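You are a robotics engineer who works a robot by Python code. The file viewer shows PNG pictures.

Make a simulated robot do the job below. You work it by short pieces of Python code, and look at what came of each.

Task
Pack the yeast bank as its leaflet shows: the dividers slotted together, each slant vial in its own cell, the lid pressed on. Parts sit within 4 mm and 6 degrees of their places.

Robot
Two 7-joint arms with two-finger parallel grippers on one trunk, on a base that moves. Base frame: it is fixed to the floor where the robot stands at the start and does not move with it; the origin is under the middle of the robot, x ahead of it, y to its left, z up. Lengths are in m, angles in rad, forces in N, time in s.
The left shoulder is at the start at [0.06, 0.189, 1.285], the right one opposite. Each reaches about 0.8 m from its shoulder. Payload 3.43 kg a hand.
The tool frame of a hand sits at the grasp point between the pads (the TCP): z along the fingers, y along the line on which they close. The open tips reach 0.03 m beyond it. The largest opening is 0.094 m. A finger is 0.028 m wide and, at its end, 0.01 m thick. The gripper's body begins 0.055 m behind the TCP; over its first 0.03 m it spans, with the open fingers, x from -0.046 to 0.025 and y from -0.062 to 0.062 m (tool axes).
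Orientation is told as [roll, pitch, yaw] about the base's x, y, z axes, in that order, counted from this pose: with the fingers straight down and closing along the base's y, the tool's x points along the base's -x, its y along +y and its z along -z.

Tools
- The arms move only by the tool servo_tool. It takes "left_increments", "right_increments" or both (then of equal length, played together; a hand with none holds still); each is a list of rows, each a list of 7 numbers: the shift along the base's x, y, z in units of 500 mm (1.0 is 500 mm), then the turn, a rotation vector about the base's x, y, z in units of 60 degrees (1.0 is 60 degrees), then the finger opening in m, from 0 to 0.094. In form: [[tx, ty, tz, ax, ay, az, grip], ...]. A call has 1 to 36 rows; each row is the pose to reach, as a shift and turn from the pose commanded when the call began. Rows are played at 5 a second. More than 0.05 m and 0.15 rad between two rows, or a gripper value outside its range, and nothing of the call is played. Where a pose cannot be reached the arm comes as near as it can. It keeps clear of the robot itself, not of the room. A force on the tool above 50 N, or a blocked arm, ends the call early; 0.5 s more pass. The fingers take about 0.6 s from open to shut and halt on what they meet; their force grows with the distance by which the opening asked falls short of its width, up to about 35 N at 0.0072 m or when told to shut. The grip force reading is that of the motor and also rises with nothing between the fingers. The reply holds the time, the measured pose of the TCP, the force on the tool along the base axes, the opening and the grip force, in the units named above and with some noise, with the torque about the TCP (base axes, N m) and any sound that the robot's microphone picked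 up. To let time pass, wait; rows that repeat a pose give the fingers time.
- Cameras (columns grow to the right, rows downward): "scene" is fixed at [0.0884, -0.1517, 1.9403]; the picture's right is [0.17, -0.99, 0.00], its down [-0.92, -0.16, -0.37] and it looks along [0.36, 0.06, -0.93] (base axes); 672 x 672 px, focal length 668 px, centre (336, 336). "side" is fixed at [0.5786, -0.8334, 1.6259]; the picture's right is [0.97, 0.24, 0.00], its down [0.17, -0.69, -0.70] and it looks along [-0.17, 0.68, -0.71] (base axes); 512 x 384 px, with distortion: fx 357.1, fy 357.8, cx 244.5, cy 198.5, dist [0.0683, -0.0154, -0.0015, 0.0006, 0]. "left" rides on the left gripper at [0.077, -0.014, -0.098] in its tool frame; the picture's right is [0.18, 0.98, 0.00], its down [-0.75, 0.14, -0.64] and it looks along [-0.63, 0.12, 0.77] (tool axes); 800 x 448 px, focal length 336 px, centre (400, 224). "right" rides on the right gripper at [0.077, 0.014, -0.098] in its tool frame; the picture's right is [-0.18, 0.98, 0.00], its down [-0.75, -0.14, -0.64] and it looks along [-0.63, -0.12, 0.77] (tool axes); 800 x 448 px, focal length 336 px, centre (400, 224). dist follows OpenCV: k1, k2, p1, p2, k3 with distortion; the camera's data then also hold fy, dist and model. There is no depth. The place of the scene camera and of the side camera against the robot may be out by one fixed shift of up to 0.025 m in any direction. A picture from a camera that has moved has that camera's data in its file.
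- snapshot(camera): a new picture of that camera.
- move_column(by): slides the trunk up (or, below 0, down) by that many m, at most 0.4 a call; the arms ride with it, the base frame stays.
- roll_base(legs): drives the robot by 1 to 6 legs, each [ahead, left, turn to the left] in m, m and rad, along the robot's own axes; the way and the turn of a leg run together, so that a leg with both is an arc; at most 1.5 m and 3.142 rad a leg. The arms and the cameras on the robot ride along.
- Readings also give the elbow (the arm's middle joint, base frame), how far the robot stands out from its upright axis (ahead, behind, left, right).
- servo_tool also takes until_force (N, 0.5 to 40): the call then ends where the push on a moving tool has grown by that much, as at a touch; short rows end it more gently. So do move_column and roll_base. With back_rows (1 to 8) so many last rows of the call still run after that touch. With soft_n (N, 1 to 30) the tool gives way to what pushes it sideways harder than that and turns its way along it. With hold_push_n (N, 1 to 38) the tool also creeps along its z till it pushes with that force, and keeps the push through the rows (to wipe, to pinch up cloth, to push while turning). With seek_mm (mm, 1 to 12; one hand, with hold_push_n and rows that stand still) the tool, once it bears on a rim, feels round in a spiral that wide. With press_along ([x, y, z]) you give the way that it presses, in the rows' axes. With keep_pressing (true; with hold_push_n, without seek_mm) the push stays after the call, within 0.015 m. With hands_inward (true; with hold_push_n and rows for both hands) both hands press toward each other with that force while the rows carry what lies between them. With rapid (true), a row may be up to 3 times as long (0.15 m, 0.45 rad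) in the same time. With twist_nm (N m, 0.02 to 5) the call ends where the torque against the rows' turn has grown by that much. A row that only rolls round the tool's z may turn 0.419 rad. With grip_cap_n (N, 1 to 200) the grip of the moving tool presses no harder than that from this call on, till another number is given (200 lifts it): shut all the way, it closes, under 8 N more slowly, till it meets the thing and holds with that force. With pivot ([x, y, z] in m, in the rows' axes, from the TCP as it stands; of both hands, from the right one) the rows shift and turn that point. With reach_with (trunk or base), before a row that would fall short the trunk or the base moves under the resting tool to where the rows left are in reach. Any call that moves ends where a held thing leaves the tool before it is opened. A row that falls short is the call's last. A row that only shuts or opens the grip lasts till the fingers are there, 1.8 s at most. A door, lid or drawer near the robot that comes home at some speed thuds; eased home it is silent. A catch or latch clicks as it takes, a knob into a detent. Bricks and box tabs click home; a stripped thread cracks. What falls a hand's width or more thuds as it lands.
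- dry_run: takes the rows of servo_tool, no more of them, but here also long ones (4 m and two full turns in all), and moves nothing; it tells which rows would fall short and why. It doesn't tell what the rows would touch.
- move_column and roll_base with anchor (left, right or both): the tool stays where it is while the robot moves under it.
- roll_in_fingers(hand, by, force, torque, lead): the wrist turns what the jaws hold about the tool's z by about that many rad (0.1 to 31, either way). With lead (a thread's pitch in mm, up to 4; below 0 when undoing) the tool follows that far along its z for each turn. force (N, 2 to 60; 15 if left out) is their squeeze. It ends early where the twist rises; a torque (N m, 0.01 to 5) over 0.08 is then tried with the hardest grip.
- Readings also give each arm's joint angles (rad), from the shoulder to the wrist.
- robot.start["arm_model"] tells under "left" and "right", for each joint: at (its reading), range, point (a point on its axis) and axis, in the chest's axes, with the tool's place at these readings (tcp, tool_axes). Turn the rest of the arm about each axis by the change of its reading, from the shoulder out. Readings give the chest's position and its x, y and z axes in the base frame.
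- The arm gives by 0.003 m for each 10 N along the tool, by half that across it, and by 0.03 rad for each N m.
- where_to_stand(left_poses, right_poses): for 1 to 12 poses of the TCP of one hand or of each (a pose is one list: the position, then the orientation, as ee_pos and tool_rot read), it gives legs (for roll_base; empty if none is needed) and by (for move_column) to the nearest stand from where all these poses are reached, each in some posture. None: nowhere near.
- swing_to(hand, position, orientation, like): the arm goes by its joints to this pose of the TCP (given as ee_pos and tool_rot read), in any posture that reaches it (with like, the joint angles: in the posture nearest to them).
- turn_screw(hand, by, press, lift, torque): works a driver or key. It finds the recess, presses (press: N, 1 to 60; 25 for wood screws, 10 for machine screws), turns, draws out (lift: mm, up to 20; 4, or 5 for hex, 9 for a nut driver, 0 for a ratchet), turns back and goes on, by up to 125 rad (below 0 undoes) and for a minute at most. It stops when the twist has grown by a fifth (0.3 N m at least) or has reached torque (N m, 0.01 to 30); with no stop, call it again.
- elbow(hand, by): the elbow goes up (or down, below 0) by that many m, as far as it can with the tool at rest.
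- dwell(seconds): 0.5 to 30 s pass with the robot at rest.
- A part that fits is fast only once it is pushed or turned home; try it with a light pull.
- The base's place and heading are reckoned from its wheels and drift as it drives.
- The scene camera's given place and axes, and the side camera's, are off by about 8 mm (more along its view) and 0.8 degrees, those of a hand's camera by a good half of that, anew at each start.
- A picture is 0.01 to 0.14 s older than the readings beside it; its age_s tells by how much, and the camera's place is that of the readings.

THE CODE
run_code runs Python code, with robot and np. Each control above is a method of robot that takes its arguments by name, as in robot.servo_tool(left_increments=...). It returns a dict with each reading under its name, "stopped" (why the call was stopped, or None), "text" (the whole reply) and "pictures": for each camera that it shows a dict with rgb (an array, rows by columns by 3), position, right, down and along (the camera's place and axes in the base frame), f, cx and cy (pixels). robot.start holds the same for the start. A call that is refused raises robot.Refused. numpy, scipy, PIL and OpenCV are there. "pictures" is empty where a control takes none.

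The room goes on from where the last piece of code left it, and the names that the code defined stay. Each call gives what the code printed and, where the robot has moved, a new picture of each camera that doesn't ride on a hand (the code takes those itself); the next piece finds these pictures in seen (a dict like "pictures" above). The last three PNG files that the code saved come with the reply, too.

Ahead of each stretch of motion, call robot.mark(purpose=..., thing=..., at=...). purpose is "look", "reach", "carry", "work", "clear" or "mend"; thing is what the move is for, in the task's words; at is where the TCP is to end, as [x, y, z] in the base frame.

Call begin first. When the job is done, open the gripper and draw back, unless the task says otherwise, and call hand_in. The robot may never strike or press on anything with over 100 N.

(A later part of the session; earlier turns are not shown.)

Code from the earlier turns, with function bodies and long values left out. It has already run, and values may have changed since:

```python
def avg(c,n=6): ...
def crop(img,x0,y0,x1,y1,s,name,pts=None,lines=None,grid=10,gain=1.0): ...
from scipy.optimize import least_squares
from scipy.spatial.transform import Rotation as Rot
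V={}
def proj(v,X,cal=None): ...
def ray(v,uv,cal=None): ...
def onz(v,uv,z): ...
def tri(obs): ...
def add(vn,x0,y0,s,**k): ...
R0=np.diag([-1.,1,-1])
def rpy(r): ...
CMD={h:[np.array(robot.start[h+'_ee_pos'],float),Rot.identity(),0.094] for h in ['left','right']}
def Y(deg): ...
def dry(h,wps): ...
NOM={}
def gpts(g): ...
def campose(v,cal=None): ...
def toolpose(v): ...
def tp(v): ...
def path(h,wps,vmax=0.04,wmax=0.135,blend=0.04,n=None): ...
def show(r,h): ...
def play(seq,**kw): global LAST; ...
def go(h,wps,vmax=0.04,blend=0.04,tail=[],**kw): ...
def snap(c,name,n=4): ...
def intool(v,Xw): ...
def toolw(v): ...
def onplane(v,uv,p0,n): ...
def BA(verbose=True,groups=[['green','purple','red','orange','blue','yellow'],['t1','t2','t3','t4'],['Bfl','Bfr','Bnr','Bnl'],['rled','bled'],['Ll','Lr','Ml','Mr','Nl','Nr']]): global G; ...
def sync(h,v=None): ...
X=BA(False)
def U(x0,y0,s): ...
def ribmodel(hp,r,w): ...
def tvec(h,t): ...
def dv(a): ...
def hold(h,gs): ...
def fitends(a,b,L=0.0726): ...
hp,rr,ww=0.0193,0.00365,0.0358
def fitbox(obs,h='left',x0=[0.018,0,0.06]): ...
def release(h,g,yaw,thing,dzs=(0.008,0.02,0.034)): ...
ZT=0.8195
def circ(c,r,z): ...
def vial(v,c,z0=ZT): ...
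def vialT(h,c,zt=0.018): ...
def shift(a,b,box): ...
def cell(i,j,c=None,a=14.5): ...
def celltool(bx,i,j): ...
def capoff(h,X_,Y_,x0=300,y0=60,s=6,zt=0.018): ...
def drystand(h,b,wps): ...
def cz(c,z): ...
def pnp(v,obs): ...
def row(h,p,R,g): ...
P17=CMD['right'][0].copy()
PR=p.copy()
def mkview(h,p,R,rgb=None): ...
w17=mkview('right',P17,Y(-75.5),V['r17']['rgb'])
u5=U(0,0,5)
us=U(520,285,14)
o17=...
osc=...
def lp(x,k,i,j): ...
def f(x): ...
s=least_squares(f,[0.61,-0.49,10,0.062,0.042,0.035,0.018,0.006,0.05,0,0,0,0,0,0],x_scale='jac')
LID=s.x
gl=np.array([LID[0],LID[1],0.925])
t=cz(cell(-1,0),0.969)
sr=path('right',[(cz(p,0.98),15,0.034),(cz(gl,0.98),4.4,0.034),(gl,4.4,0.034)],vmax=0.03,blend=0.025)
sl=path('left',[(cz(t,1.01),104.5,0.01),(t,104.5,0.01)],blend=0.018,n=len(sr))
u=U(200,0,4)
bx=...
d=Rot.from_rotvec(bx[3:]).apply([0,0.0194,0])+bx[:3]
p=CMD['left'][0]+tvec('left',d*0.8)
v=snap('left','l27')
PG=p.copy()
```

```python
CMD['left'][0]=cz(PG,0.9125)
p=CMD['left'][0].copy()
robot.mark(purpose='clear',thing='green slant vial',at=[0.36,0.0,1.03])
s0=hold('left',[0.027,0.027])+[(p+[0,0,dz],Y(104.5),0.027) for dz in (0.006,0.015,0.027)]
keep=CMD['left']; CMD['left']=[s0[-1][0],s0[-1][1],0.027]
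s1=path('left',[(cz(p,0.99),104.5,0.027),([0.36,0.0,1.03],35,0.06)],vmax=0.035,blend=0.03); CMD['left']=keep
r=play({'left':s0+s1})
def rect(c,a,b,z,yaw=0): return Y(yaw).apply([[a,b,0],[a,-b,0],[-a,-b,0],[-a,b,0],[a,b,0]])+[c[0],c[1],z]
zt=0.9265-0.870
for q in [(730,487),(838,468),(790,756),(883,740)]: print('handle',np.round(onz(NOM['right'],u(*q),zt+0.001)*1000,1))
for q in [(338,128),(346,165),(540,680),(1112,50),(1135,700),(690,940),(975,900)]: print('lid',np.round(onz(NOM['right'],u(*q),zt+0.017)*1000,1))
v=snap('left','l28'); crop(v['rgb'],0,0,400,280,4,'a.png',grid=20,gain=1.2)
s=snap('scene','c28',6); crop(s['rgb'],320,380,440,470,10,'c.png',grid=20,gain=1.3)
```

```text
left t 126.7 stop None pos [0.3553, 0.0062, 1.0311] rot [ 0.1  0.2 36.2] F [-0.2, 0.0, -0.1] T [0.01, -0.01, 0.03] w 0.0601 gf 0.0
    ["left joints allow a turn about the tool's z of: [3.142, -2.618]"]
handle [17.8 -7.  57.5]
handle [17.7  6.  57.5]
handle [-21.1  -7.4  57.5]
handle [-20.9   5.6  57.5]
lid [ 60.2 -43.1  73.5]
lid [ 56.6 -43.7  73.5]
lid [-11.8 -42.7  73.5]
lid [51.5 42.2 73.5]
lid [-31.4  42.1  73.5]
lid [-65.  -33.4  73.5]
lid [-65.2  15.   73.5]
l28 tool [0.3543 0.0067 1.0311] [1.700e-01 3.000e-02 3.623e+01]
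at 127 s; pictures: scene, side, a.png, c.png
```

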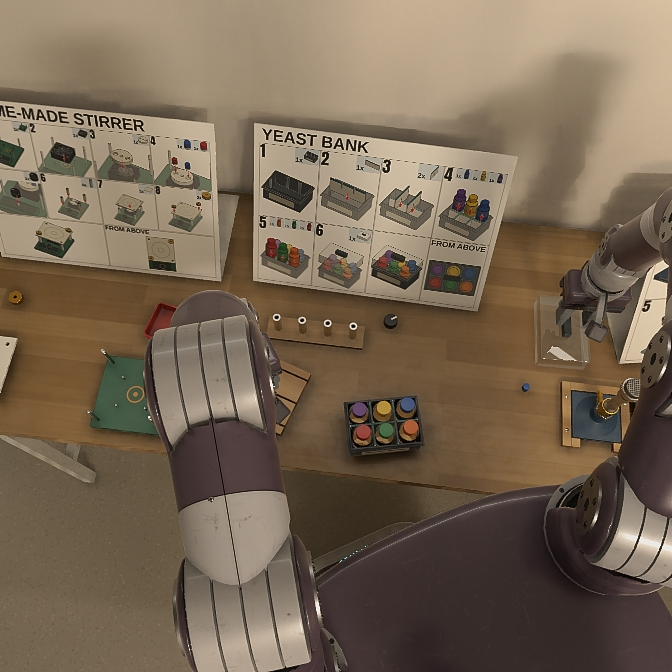

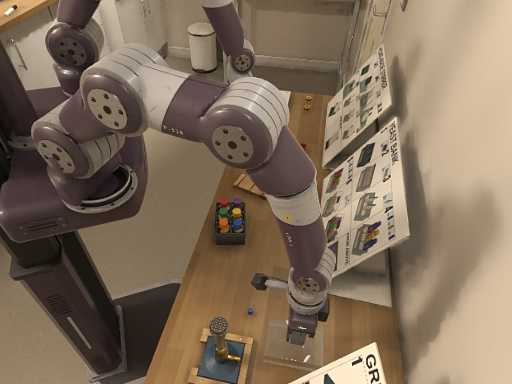

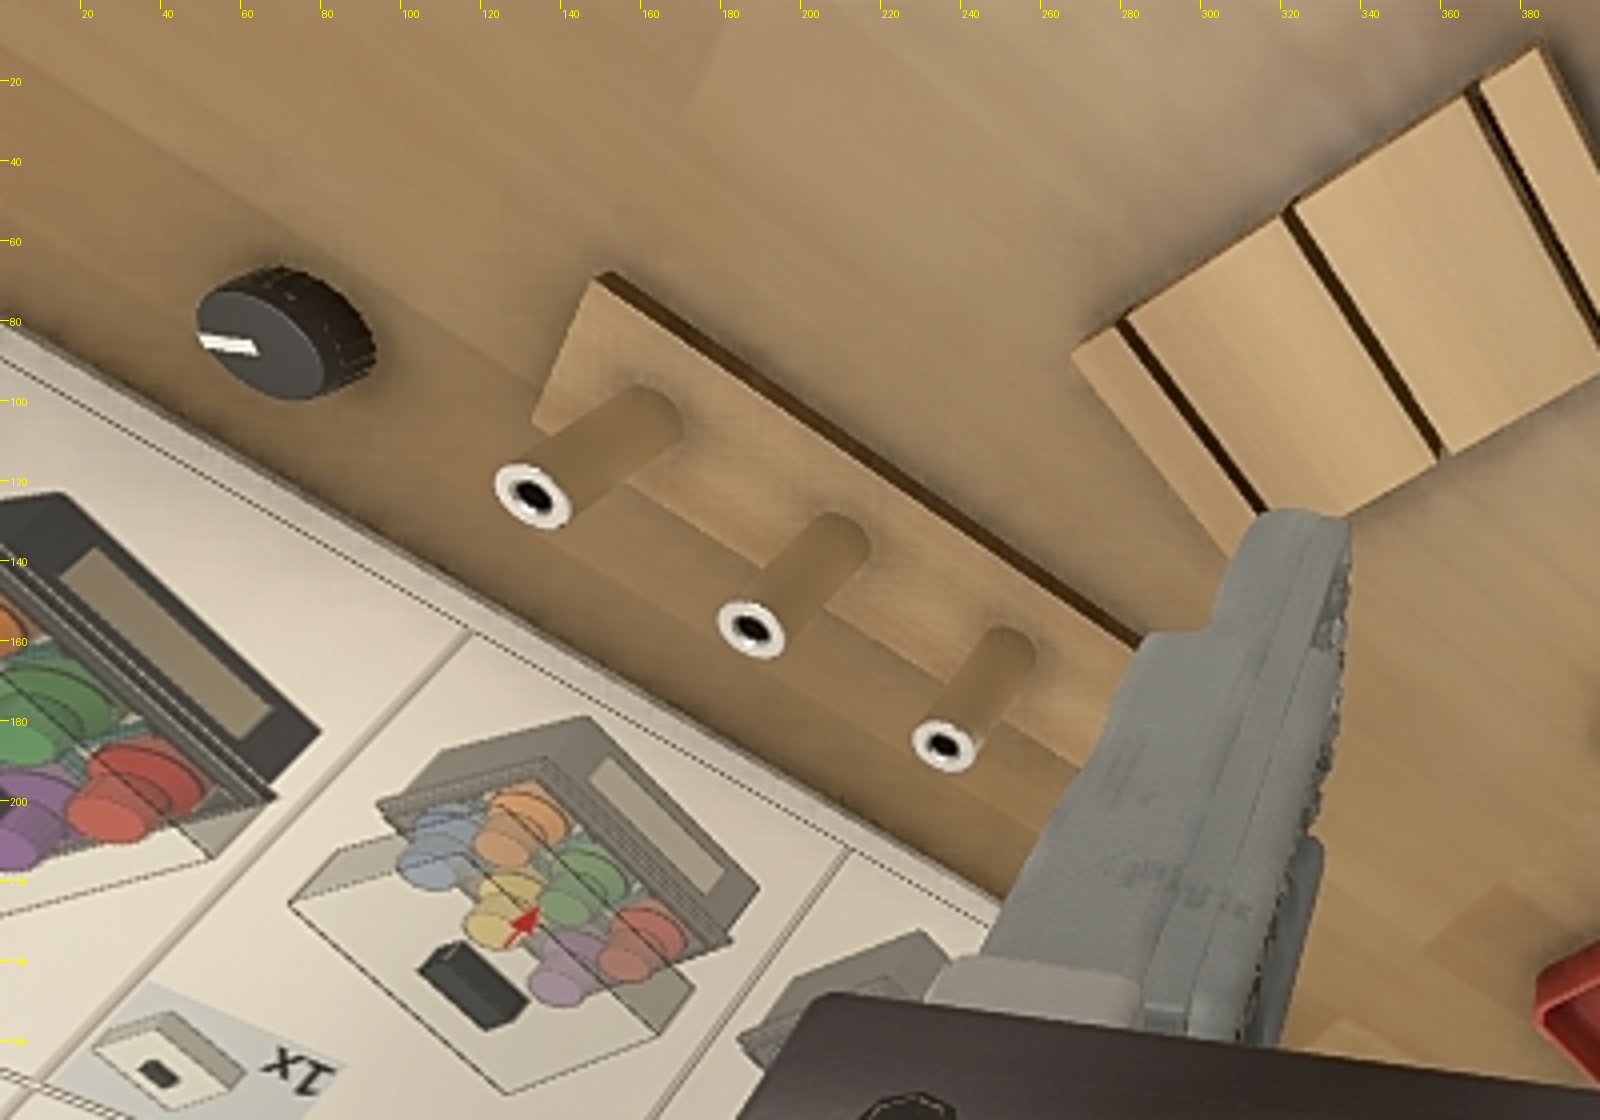

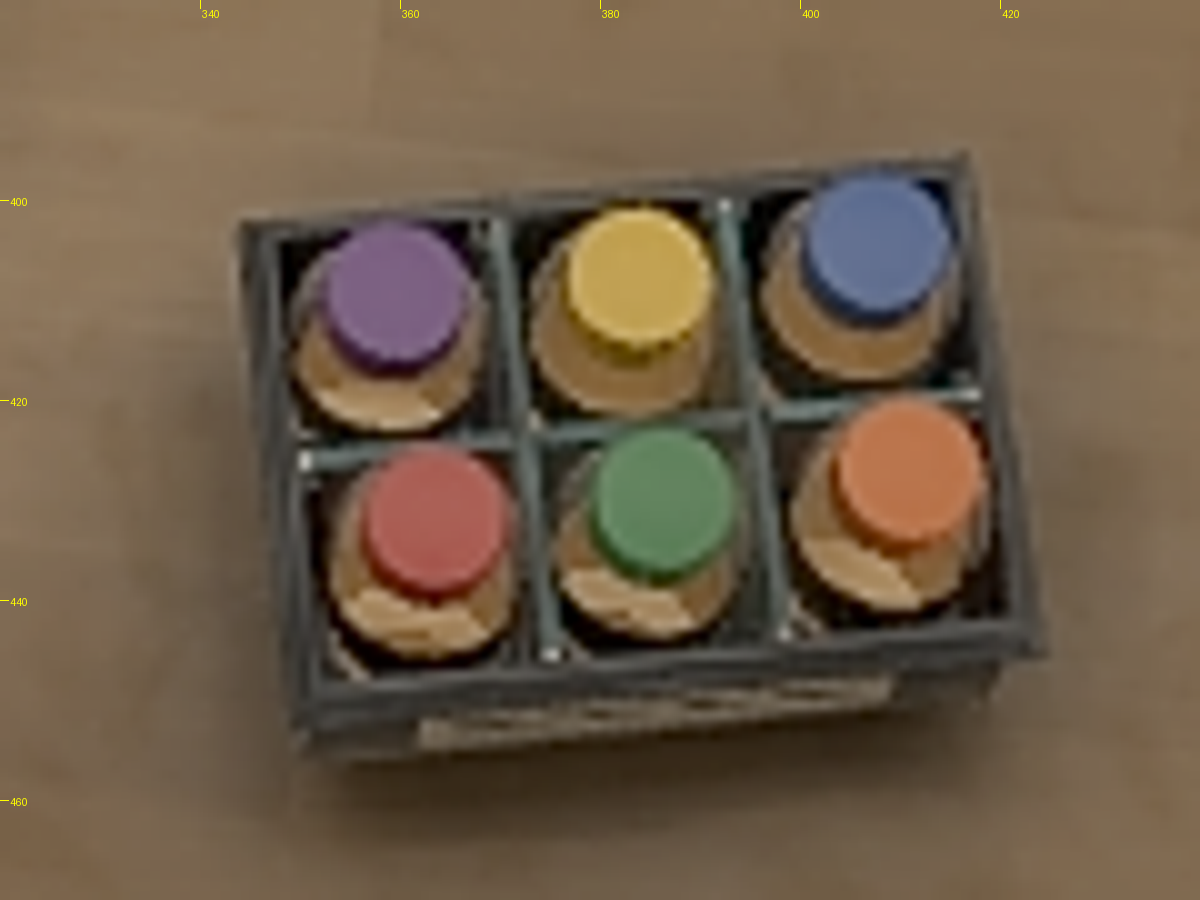

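```python
CMD['right'][0][2]=0.9265
g=cz(CMD['right'][0]+tvec('right',[-0.0018,-0.0006,0]),0.886)
robot.mark(purpose='reach',thing='lid',at=list(g))
r=go('right',[(g,4.4,0.03)],vmax=0.02,tail=[0.022,0.0,0.0],grip_cap_n=200)
v=snap('right','r29')
def lidT(c=[0,0],yaw=0,zb=0.0665): return [proj(NOM['right'],rect(c,a,b,z,yaw)) for a,b,z in [(0.0625,0.043,zb),(0.0625,0.043,zb-0.034),(0.0195,0.0065,zb-0.05)]]
crop(v['rgb'],200,0,600,300,4,'a.png',grid=20,lines=lidT())
crop(v['rgb'],200,0,600,300,4,'b.png',grid=20)
```

```text
right t 129.2 stop None pos [0.6145, -0.4869, 0.888] rot [-0.1  0.1  5.8] F [-1.6, 0.2, 5.3] T [-0.02, -0.34, -0.01] w 0.013 gf 34.9
    ["right joints allow a turn about the tool's z of: [3.142, -2.793]"]
r29 tool [ 0.615  -0.4869  0.8873] [-0.09  0.06  5.88]
at 129 s; pictures: scene, side, a.png, b.png
```

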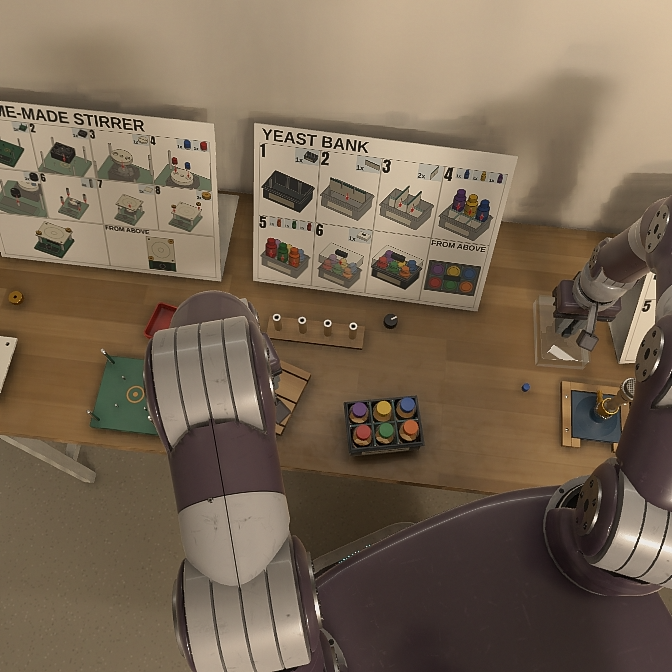

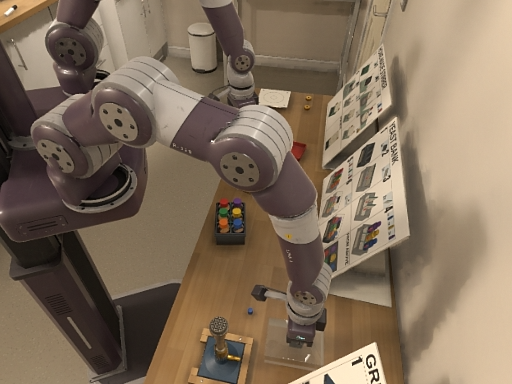

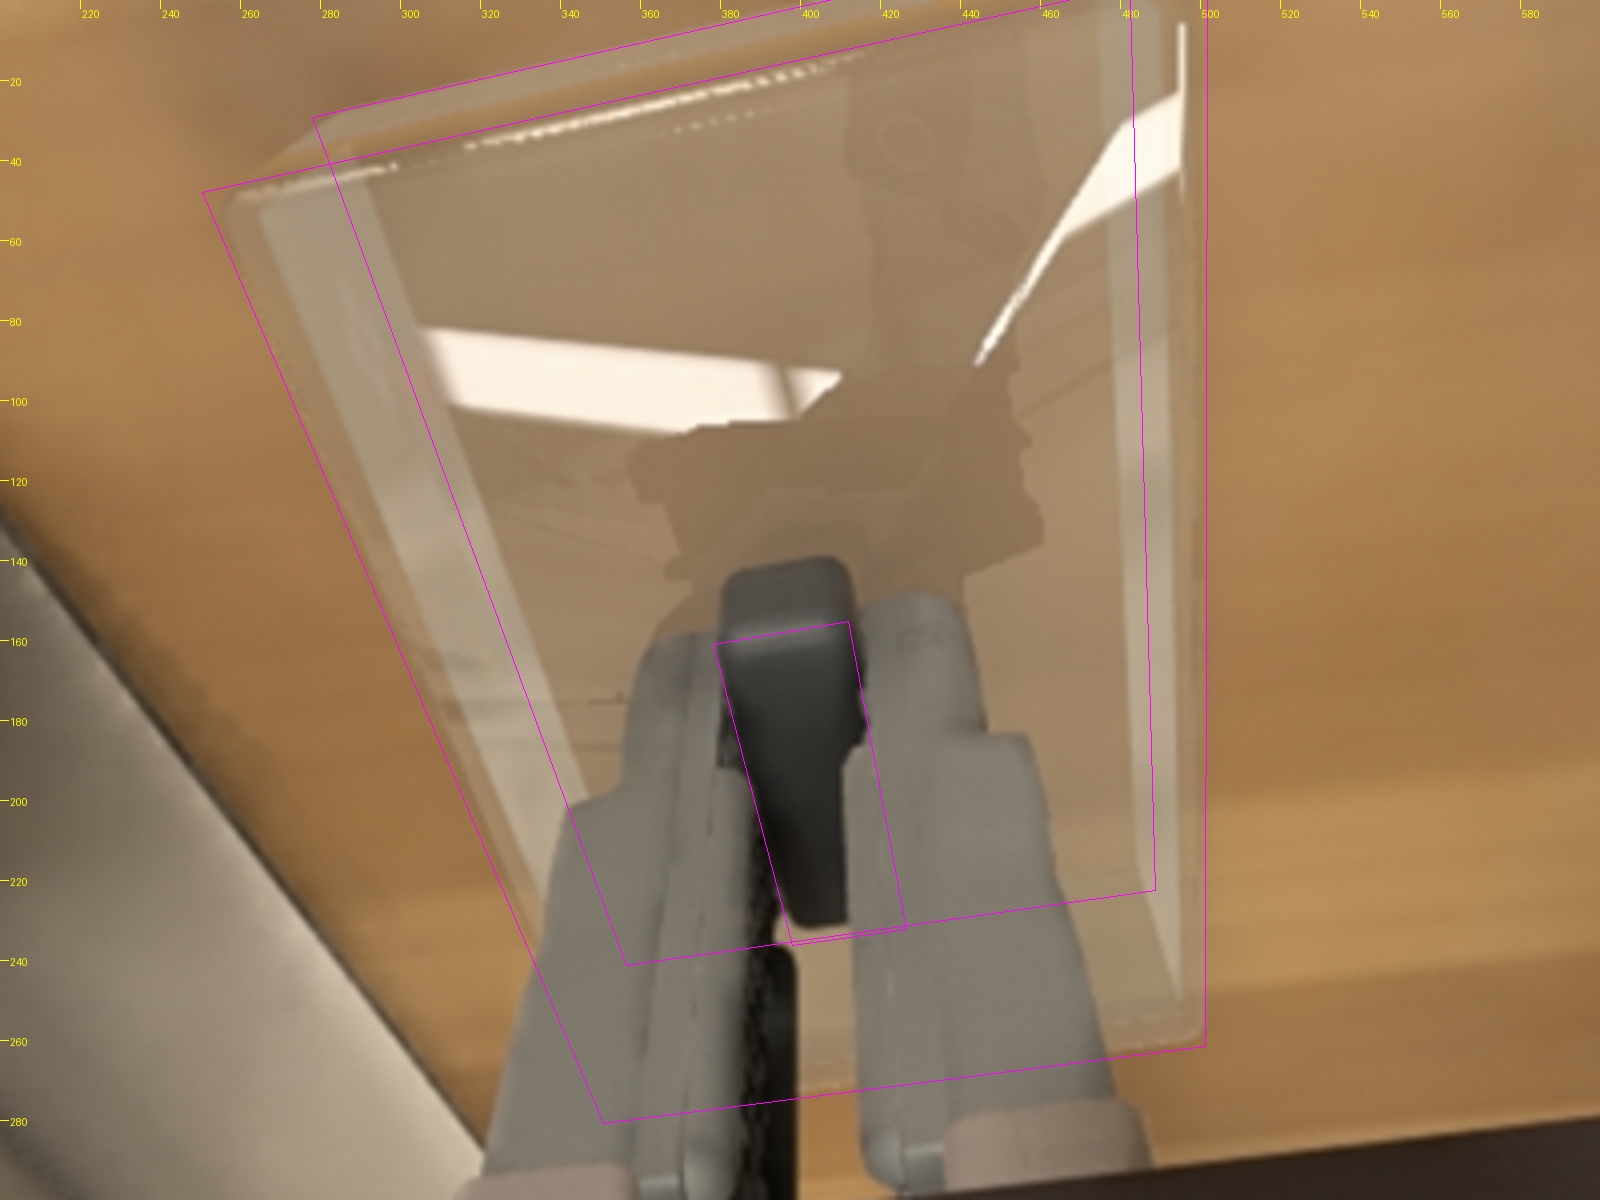

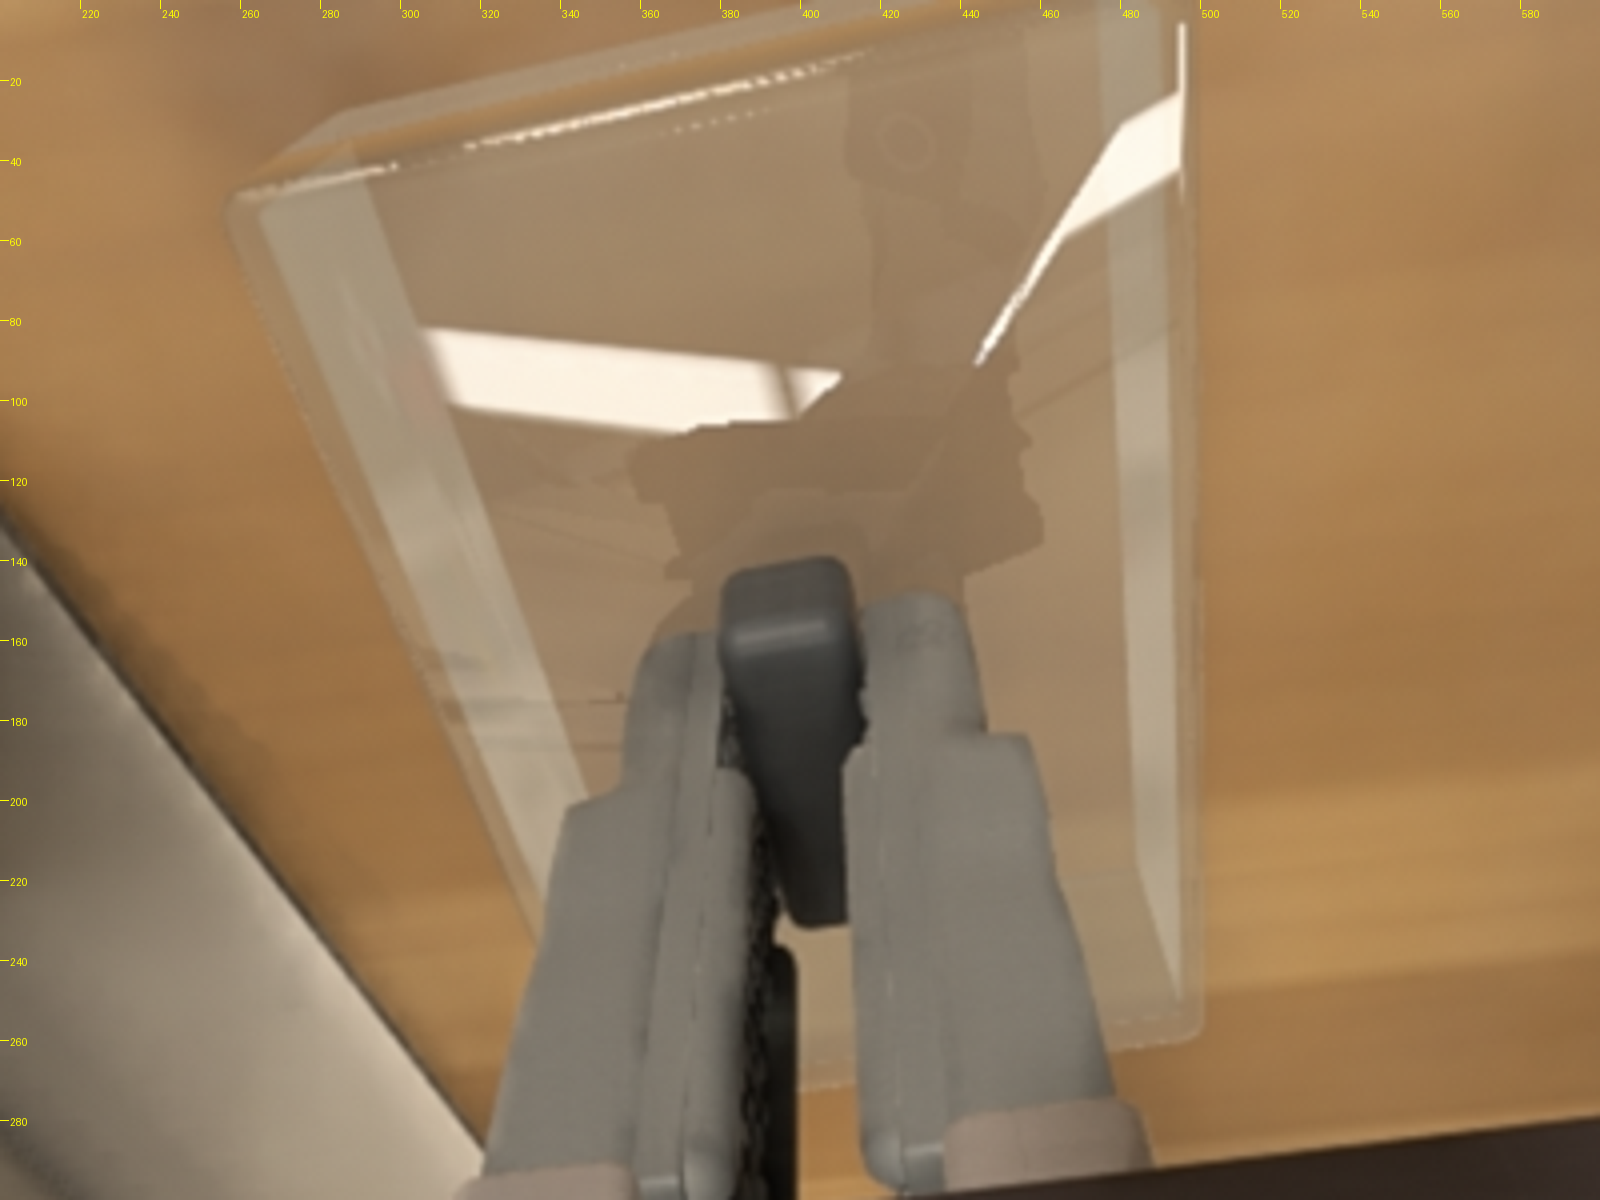

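```python
from scipy.ndimage import map_coordinates, gaussian_filter
def edgepts(img,a,b,n=12,w=2.5,ch=2):
    g=gaussian_filter(img[...,ch].astype(float),0.6); a,b=np.array(a),np.array(b); t=(b-a)/np.linalg.norm(b-a); nn=np.array([-t[1],t[0]]); L=np.linalg.norm(b-a)/n; out=[]
    for k in range(n):
        c=a+(b-a)*(k+.5)/n; ss=np.arange(-w-1,w+1.01,0.1); ll=np.linspace(-L/2,L/2,15)
        Q=c+ss[:,None,None]*nn+ll[None,:,None]*t
        pr=map_coordinates(g,[Q[...,1]-.5,Q[...,0]-.5],order=3,mode='nearest').mean(1); gr=np.abs(pr[10:]-pr[:-10]); out.append(c+nn*ss[5+np.argmax(gr)])
    return np.array(out)
def planeN(h,pts):
    Dn=np.array([ray(NOM[h],q)[1] for q in pts]); n=np.linalg.svd(Dn)[2][-1]; return n,np.abs(Dn@n).max()*336
E={'r29':[((265,225),(530,875)),((372,200),(582,780)),((1099,10),(1135,800)),((1166,260),(1180,960))],
   'r26':[((368,150),(540,650)),((440,130),(598,630)),((1062,240),(1079,620)),((1092,180),(1112,700))]}
PL={}
for vn,ls in E.items():
    N=[planeN('right',edgepts(V[vn]['rgb'],u(*a),u(*b))) for a,b in ls]; PL[vn]=[n for n,_ in N]
    dr=np.linalg.svd(np.array(PL[vn]))[2][-1]; dr*=np.sign(dr[0]); print(vn,np.round([e for _,e in N],2),'yaw,pitch',np.round(np.degrees(dr[1:]),2))
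    pc=campose(NOM['right'])[0]; zb={'r29':0.068,'r26':0.1073}[vn]
    for n,z in zip(PL[vn],[zb-0.032,zb,zb,zb-0.032]):
        print([round(1000*(pc[1]-(n[0]*(x-pc[0])+n[2]*(z-pc[2]))/n[1]),1) for x in (0.05,0,-0.05)])
for a,b,z in [((400,100),(820,9),0.068),((1062,880),(1130,869),0.068),((1115,1051),(1180,1042),0.034),((800,1091),(848,1085),0.034)]:
    print(np.round([onz(NOM['right'],q,z)[:2]*1000 for q in edgepts(V['r29']['rgb'],u(*a),u(*b),n=3)],1).tolist())
```

```text
r29 [0.09 2.27 0.25 0.13] yaw,pitch [-0.24  0.26]
[np.float64(-40.5), np.float64(-40.3), np.float64(-40.1)]
[np.float64(-40.0), np.float64(-40.0), np.float64(-39.9)]
[np.float64(40.0), np.float64(40.2), np.float64(40.5)]
[np.float64(40.1), np.float64(40.3), np.float64(40.6)]
r26 [0.16 2.13 0.13 0.13] yaw,pitch [0.25 0.04]
[np.float64(-41.2), np.float64(-41.6), np.float64(-42.0)]
[np.float64(-41.4), np.float64(-41.5), np.float64(-41.6)]
[np.float64(39.7), np.float64(39.5), np.float64(39.3)]
[np.float64(39.8), np.float64(39.5), np.float64(39.3)]
[[62.4, -25.8], [62.4, -10.4], [62.5, 4.5]]
[[-59.1, 30.7], [-59.2, 34.2], [-59.4, 37.8]]
[[-62.7, 32.5], [-62.7, 35.5], [-62.7, 38.5]]
[[-63.1, -12.7], [-62.9, -10.4], [-63.0, -8.1]]
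at 129 s; pictures: none, as the robot has not moved
```

```python
p=CMD['right'][0].copy(); t=np.array([0.3842,-0.206,0.942])
robot.mark(purpose='carry',thing='lid',at=[t[0],t[1],0.929])
r=go('right',[(cz(p,0.99),4.4,0.0),(cz(t,0.99)+[0.025,-0.03,0],105,0.0),(cz(t,0.985),105,0.0),(t,105,0.0)],vmax=0.028,blend=[0.03,0.015,0.015])
v=snap('right','r30',8)
crop(v['rgb'],200,0,600,300,4,'a.png',grid=20,gain=1.3)
s=snap('side','s30',6); crop(s['rgb'],195,175,275,260,12,'b.png',grid=20,gain=1.3)
s=snap('scene','c30',6); crop(s['rgb'],320,380,440,470,10,'c.png',grid=20,gain=1.3)
```

```text
right t 134.6 stop None pos [0.3806, -0.1985, 0.9409] rot [-1.00e-01  1.00e-01  1.06e+02] F [-0.3, -0.2, -1.4] T [-0.02, -0.02, 0.03] w 0.013 gf 34.5
    ["right joints allow a turn about the tool's z of: [3.84, -4.887]"]
r30 tool [ 0.3828 -0.1969  0.9407] [-1.500e-01  8.000e-02  1.061e+02]
at 135 s; pictures: scene, side, a.png, b.png, c.png
```

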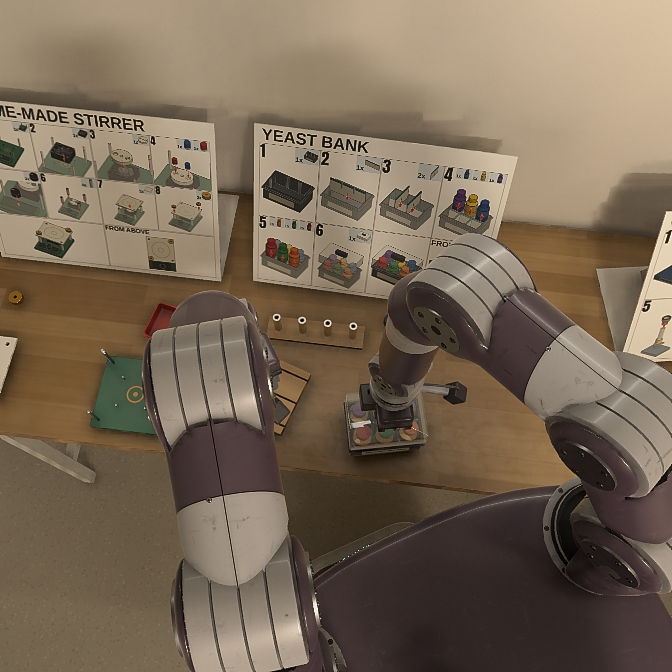

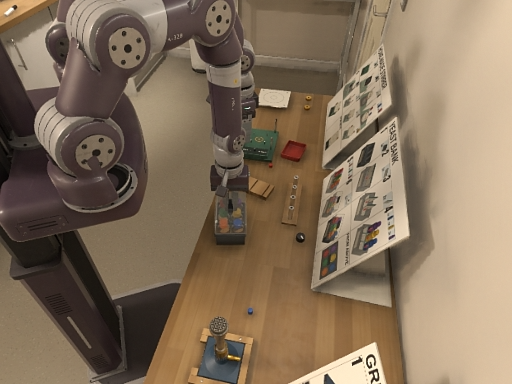

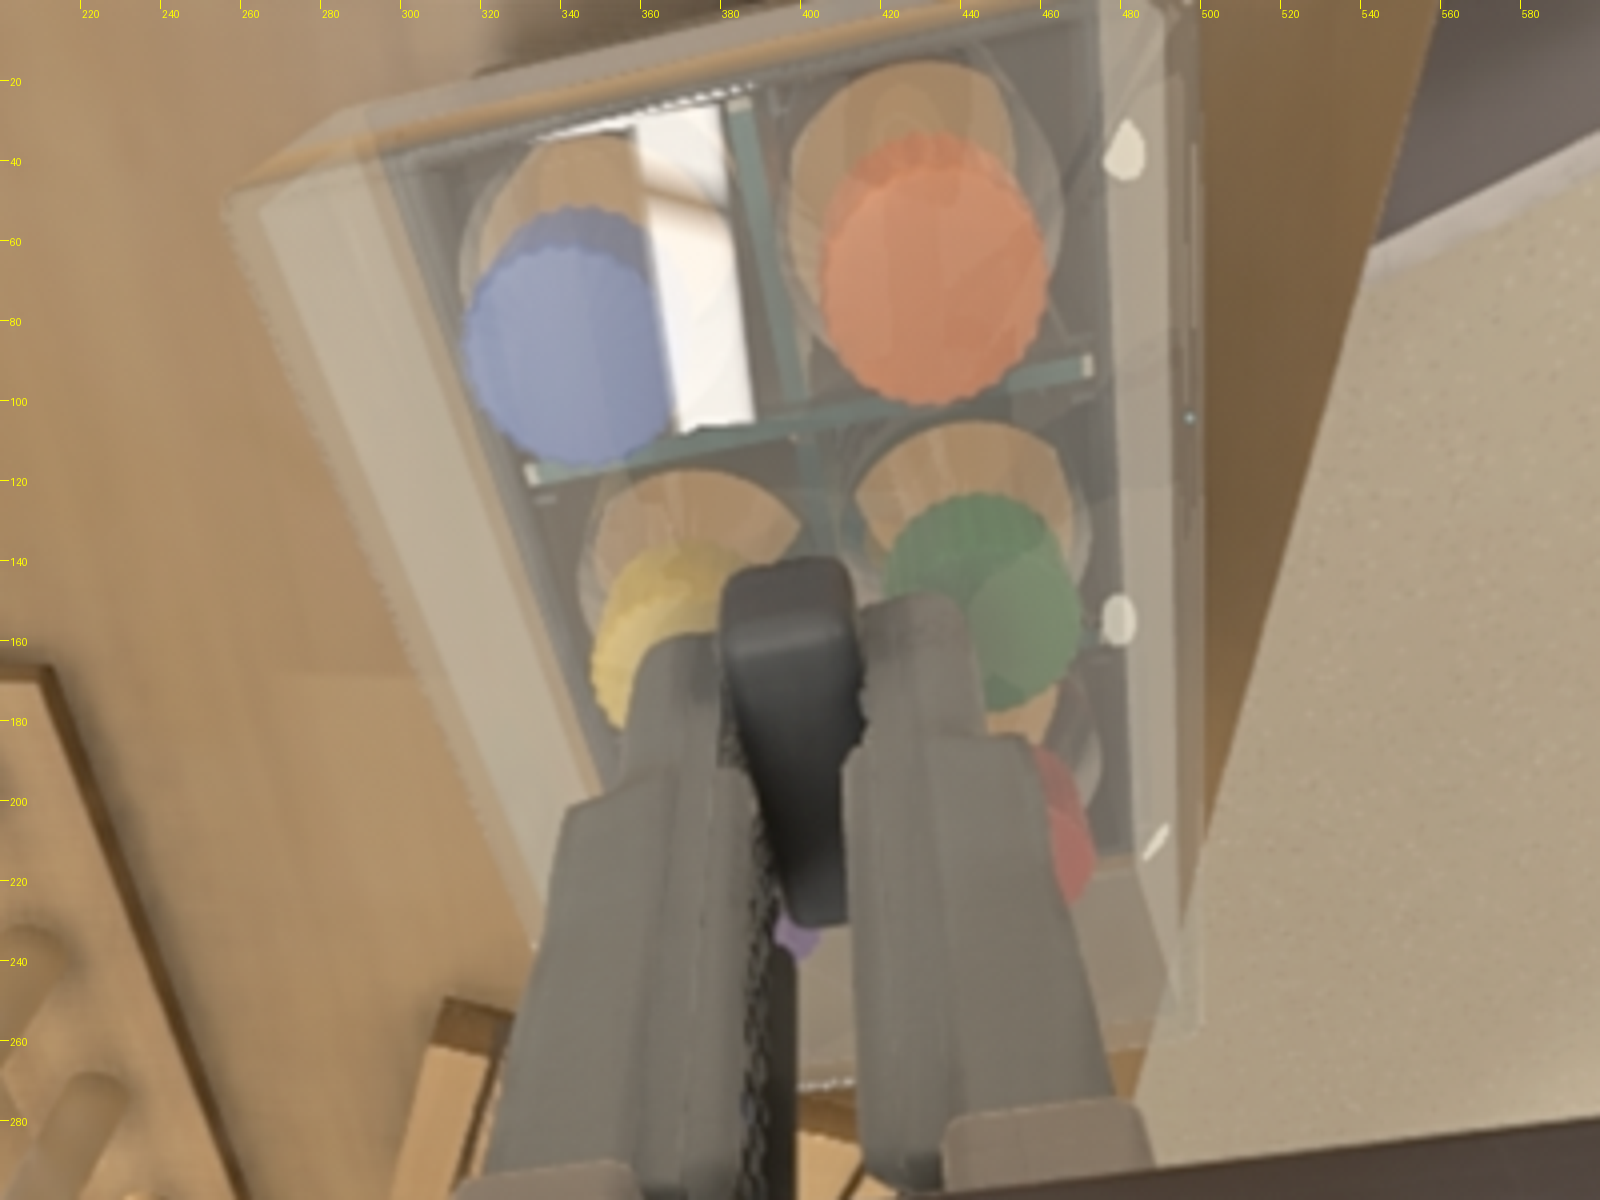

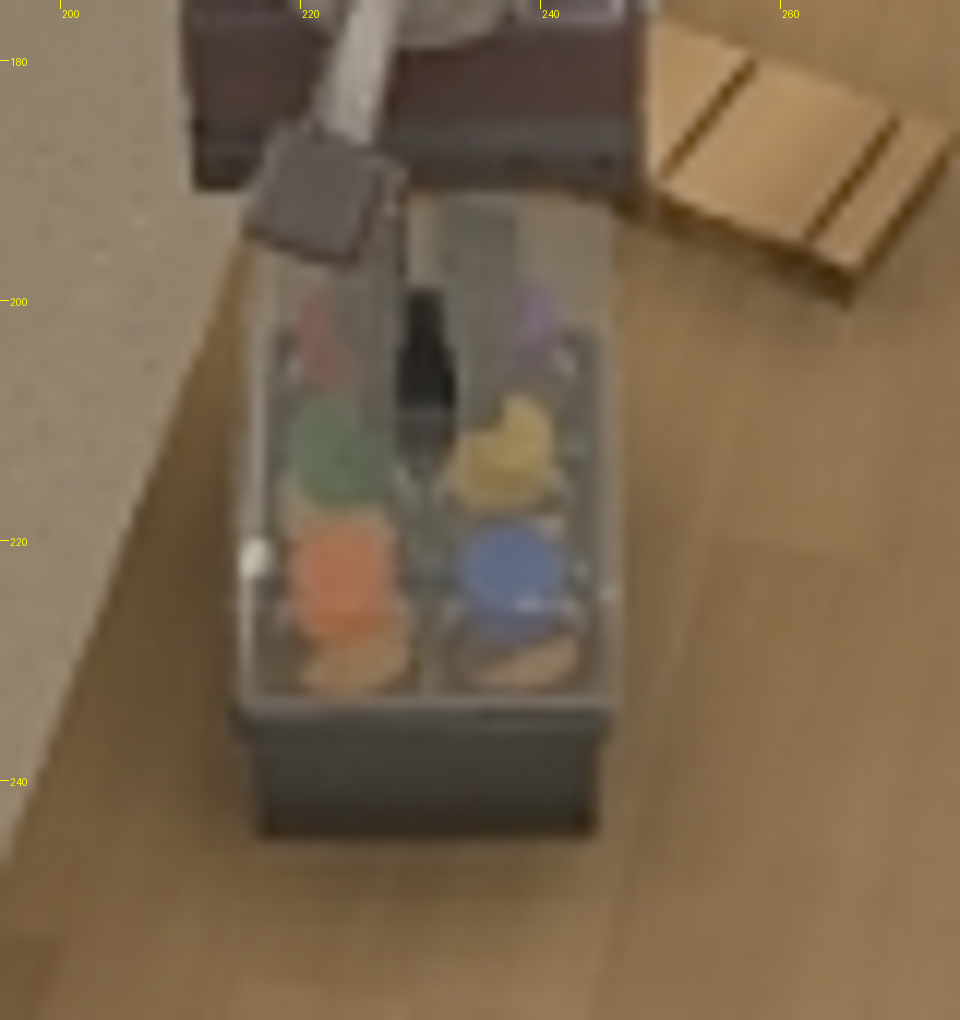

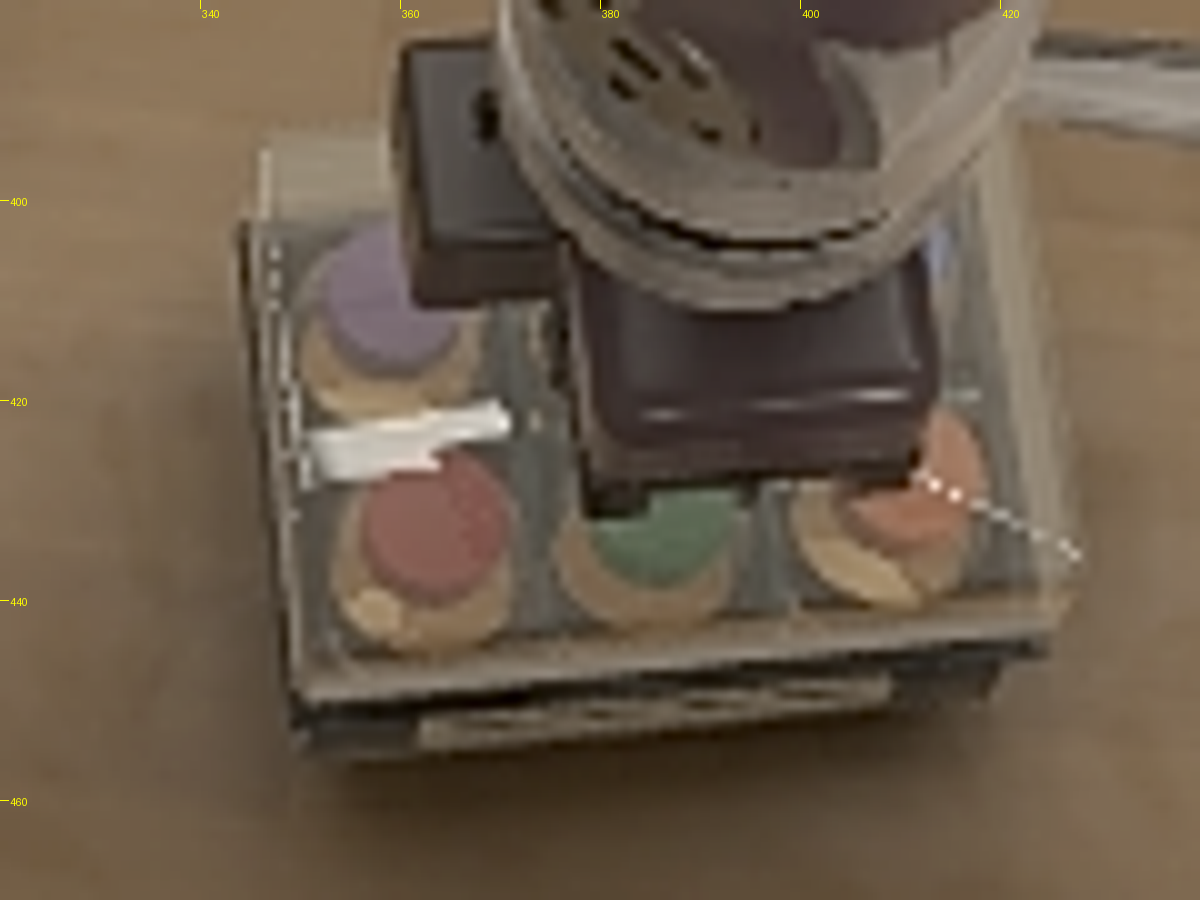

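```python
a=V['r30']['rgb'].astype(float); st=np.clip((a-70)*3.5,0,255).astype(np.uint8)
crop(st,280,0,500,230,6,'a.png',grid=20)
bx=fitbox([((hp+ww,rr),u(777,100)),((0.0555,0),u(740,105)),((hp-rr,-ww),u(545,499)),((hp+rr,ww),u(1078,339)),((hp-rr,ww),u(1083,397)),((-hp-rr,ww),u(1098,658)),((hp,-0.0363),u(531,474)),((hp,0.0363),u(1088,365))],h='right',x0=[0.0,0.0,0.07])
```

```text
box in tool [-1.78  1.65 75.39] [ 0.36  0.04 -0.03] [-0.7  0.4  0.4 -0.1 -0.3 -0.1  0.6 -0.3  0.2 -0.2  0.1  0.2  0.2 -0.2
 -0.5  0.4  0.3  0. ]
at 135 s; pictures: a.png
```

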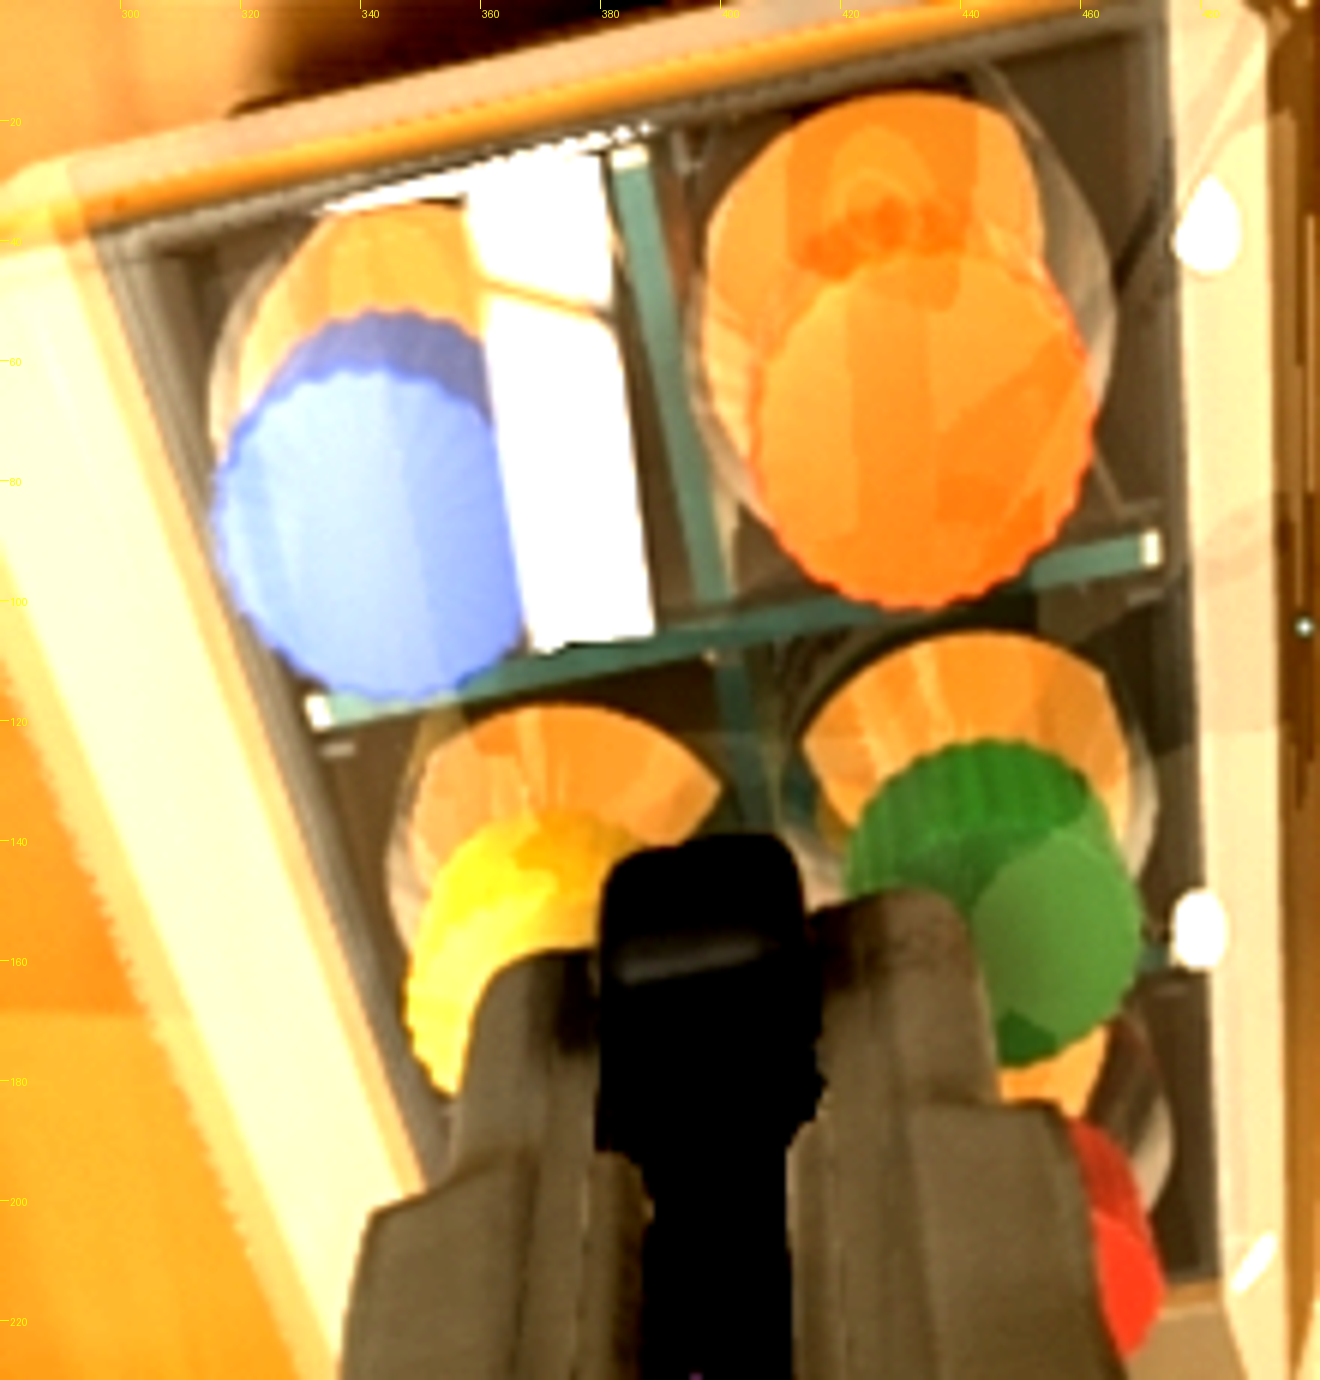

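```python
u6=U(280,0,6)
for q in [(152,256),(1143,30),(1190,1282),(420,1170)]: print(np.round(onz(NOM['right'],u6(*q),0.0745)*1000,1))
for a,b,z in [((360,105),(470,80),0.068),((1100,876),(1130,871),0.068),((1115,1051),(1140,1047),0.034)]:
    print(np.round([onz(NOM['right'],q,z)[:2]*1000 for q in edgepts(V['r30']['rgb'],u(*a),u(*b),n=2)],1).tolist())
p=CMD['right'][0]+tvec('right',[-0.0017,0.0015,0.0035])
r=play({'right':[(p+[0,0,0.0018],Y(105),0.0),(p,Y(105),0.0)]})
v=snap('right','r31',8)
a=v['rgb'].astype(float); st=np.clip((a-70)*2.5,0,255).astype(np.uint8)
crop(st,280,0,500,230,6,'a.png',grid=20)
```

```text
[ 54.3 -35.7  74.5]
[54.8 39.3 74.5]
[-60.7  38.   74.5]
[-31.1 -39.4  74.5]
[[62.5, -34.9], [62.5, -28.7]]
[[-58.4, 35.9], [-58.3, 38.2]]
[[-62.8, 31.9], [-62.8, 33.6]]
right t 135.3 stop None pos [0.3803, -0.1966, 0.9378] rot [-1.00e-01  1.00e-01  1.06e+02] F [-0.2, 1.0, -0.8] T [0.01, 0.0, 0.01] w 0.013 gf 34.4
    ["right joints allow a turn about the tool's z of: [3.84, -4.887]"]
r31 tool [ 0.3813 -0.1967  0.9378] [-3.0000e-02  4.0000e-02  1.0614e+02]
at 135 s; pictures: scene, side, a.png
```

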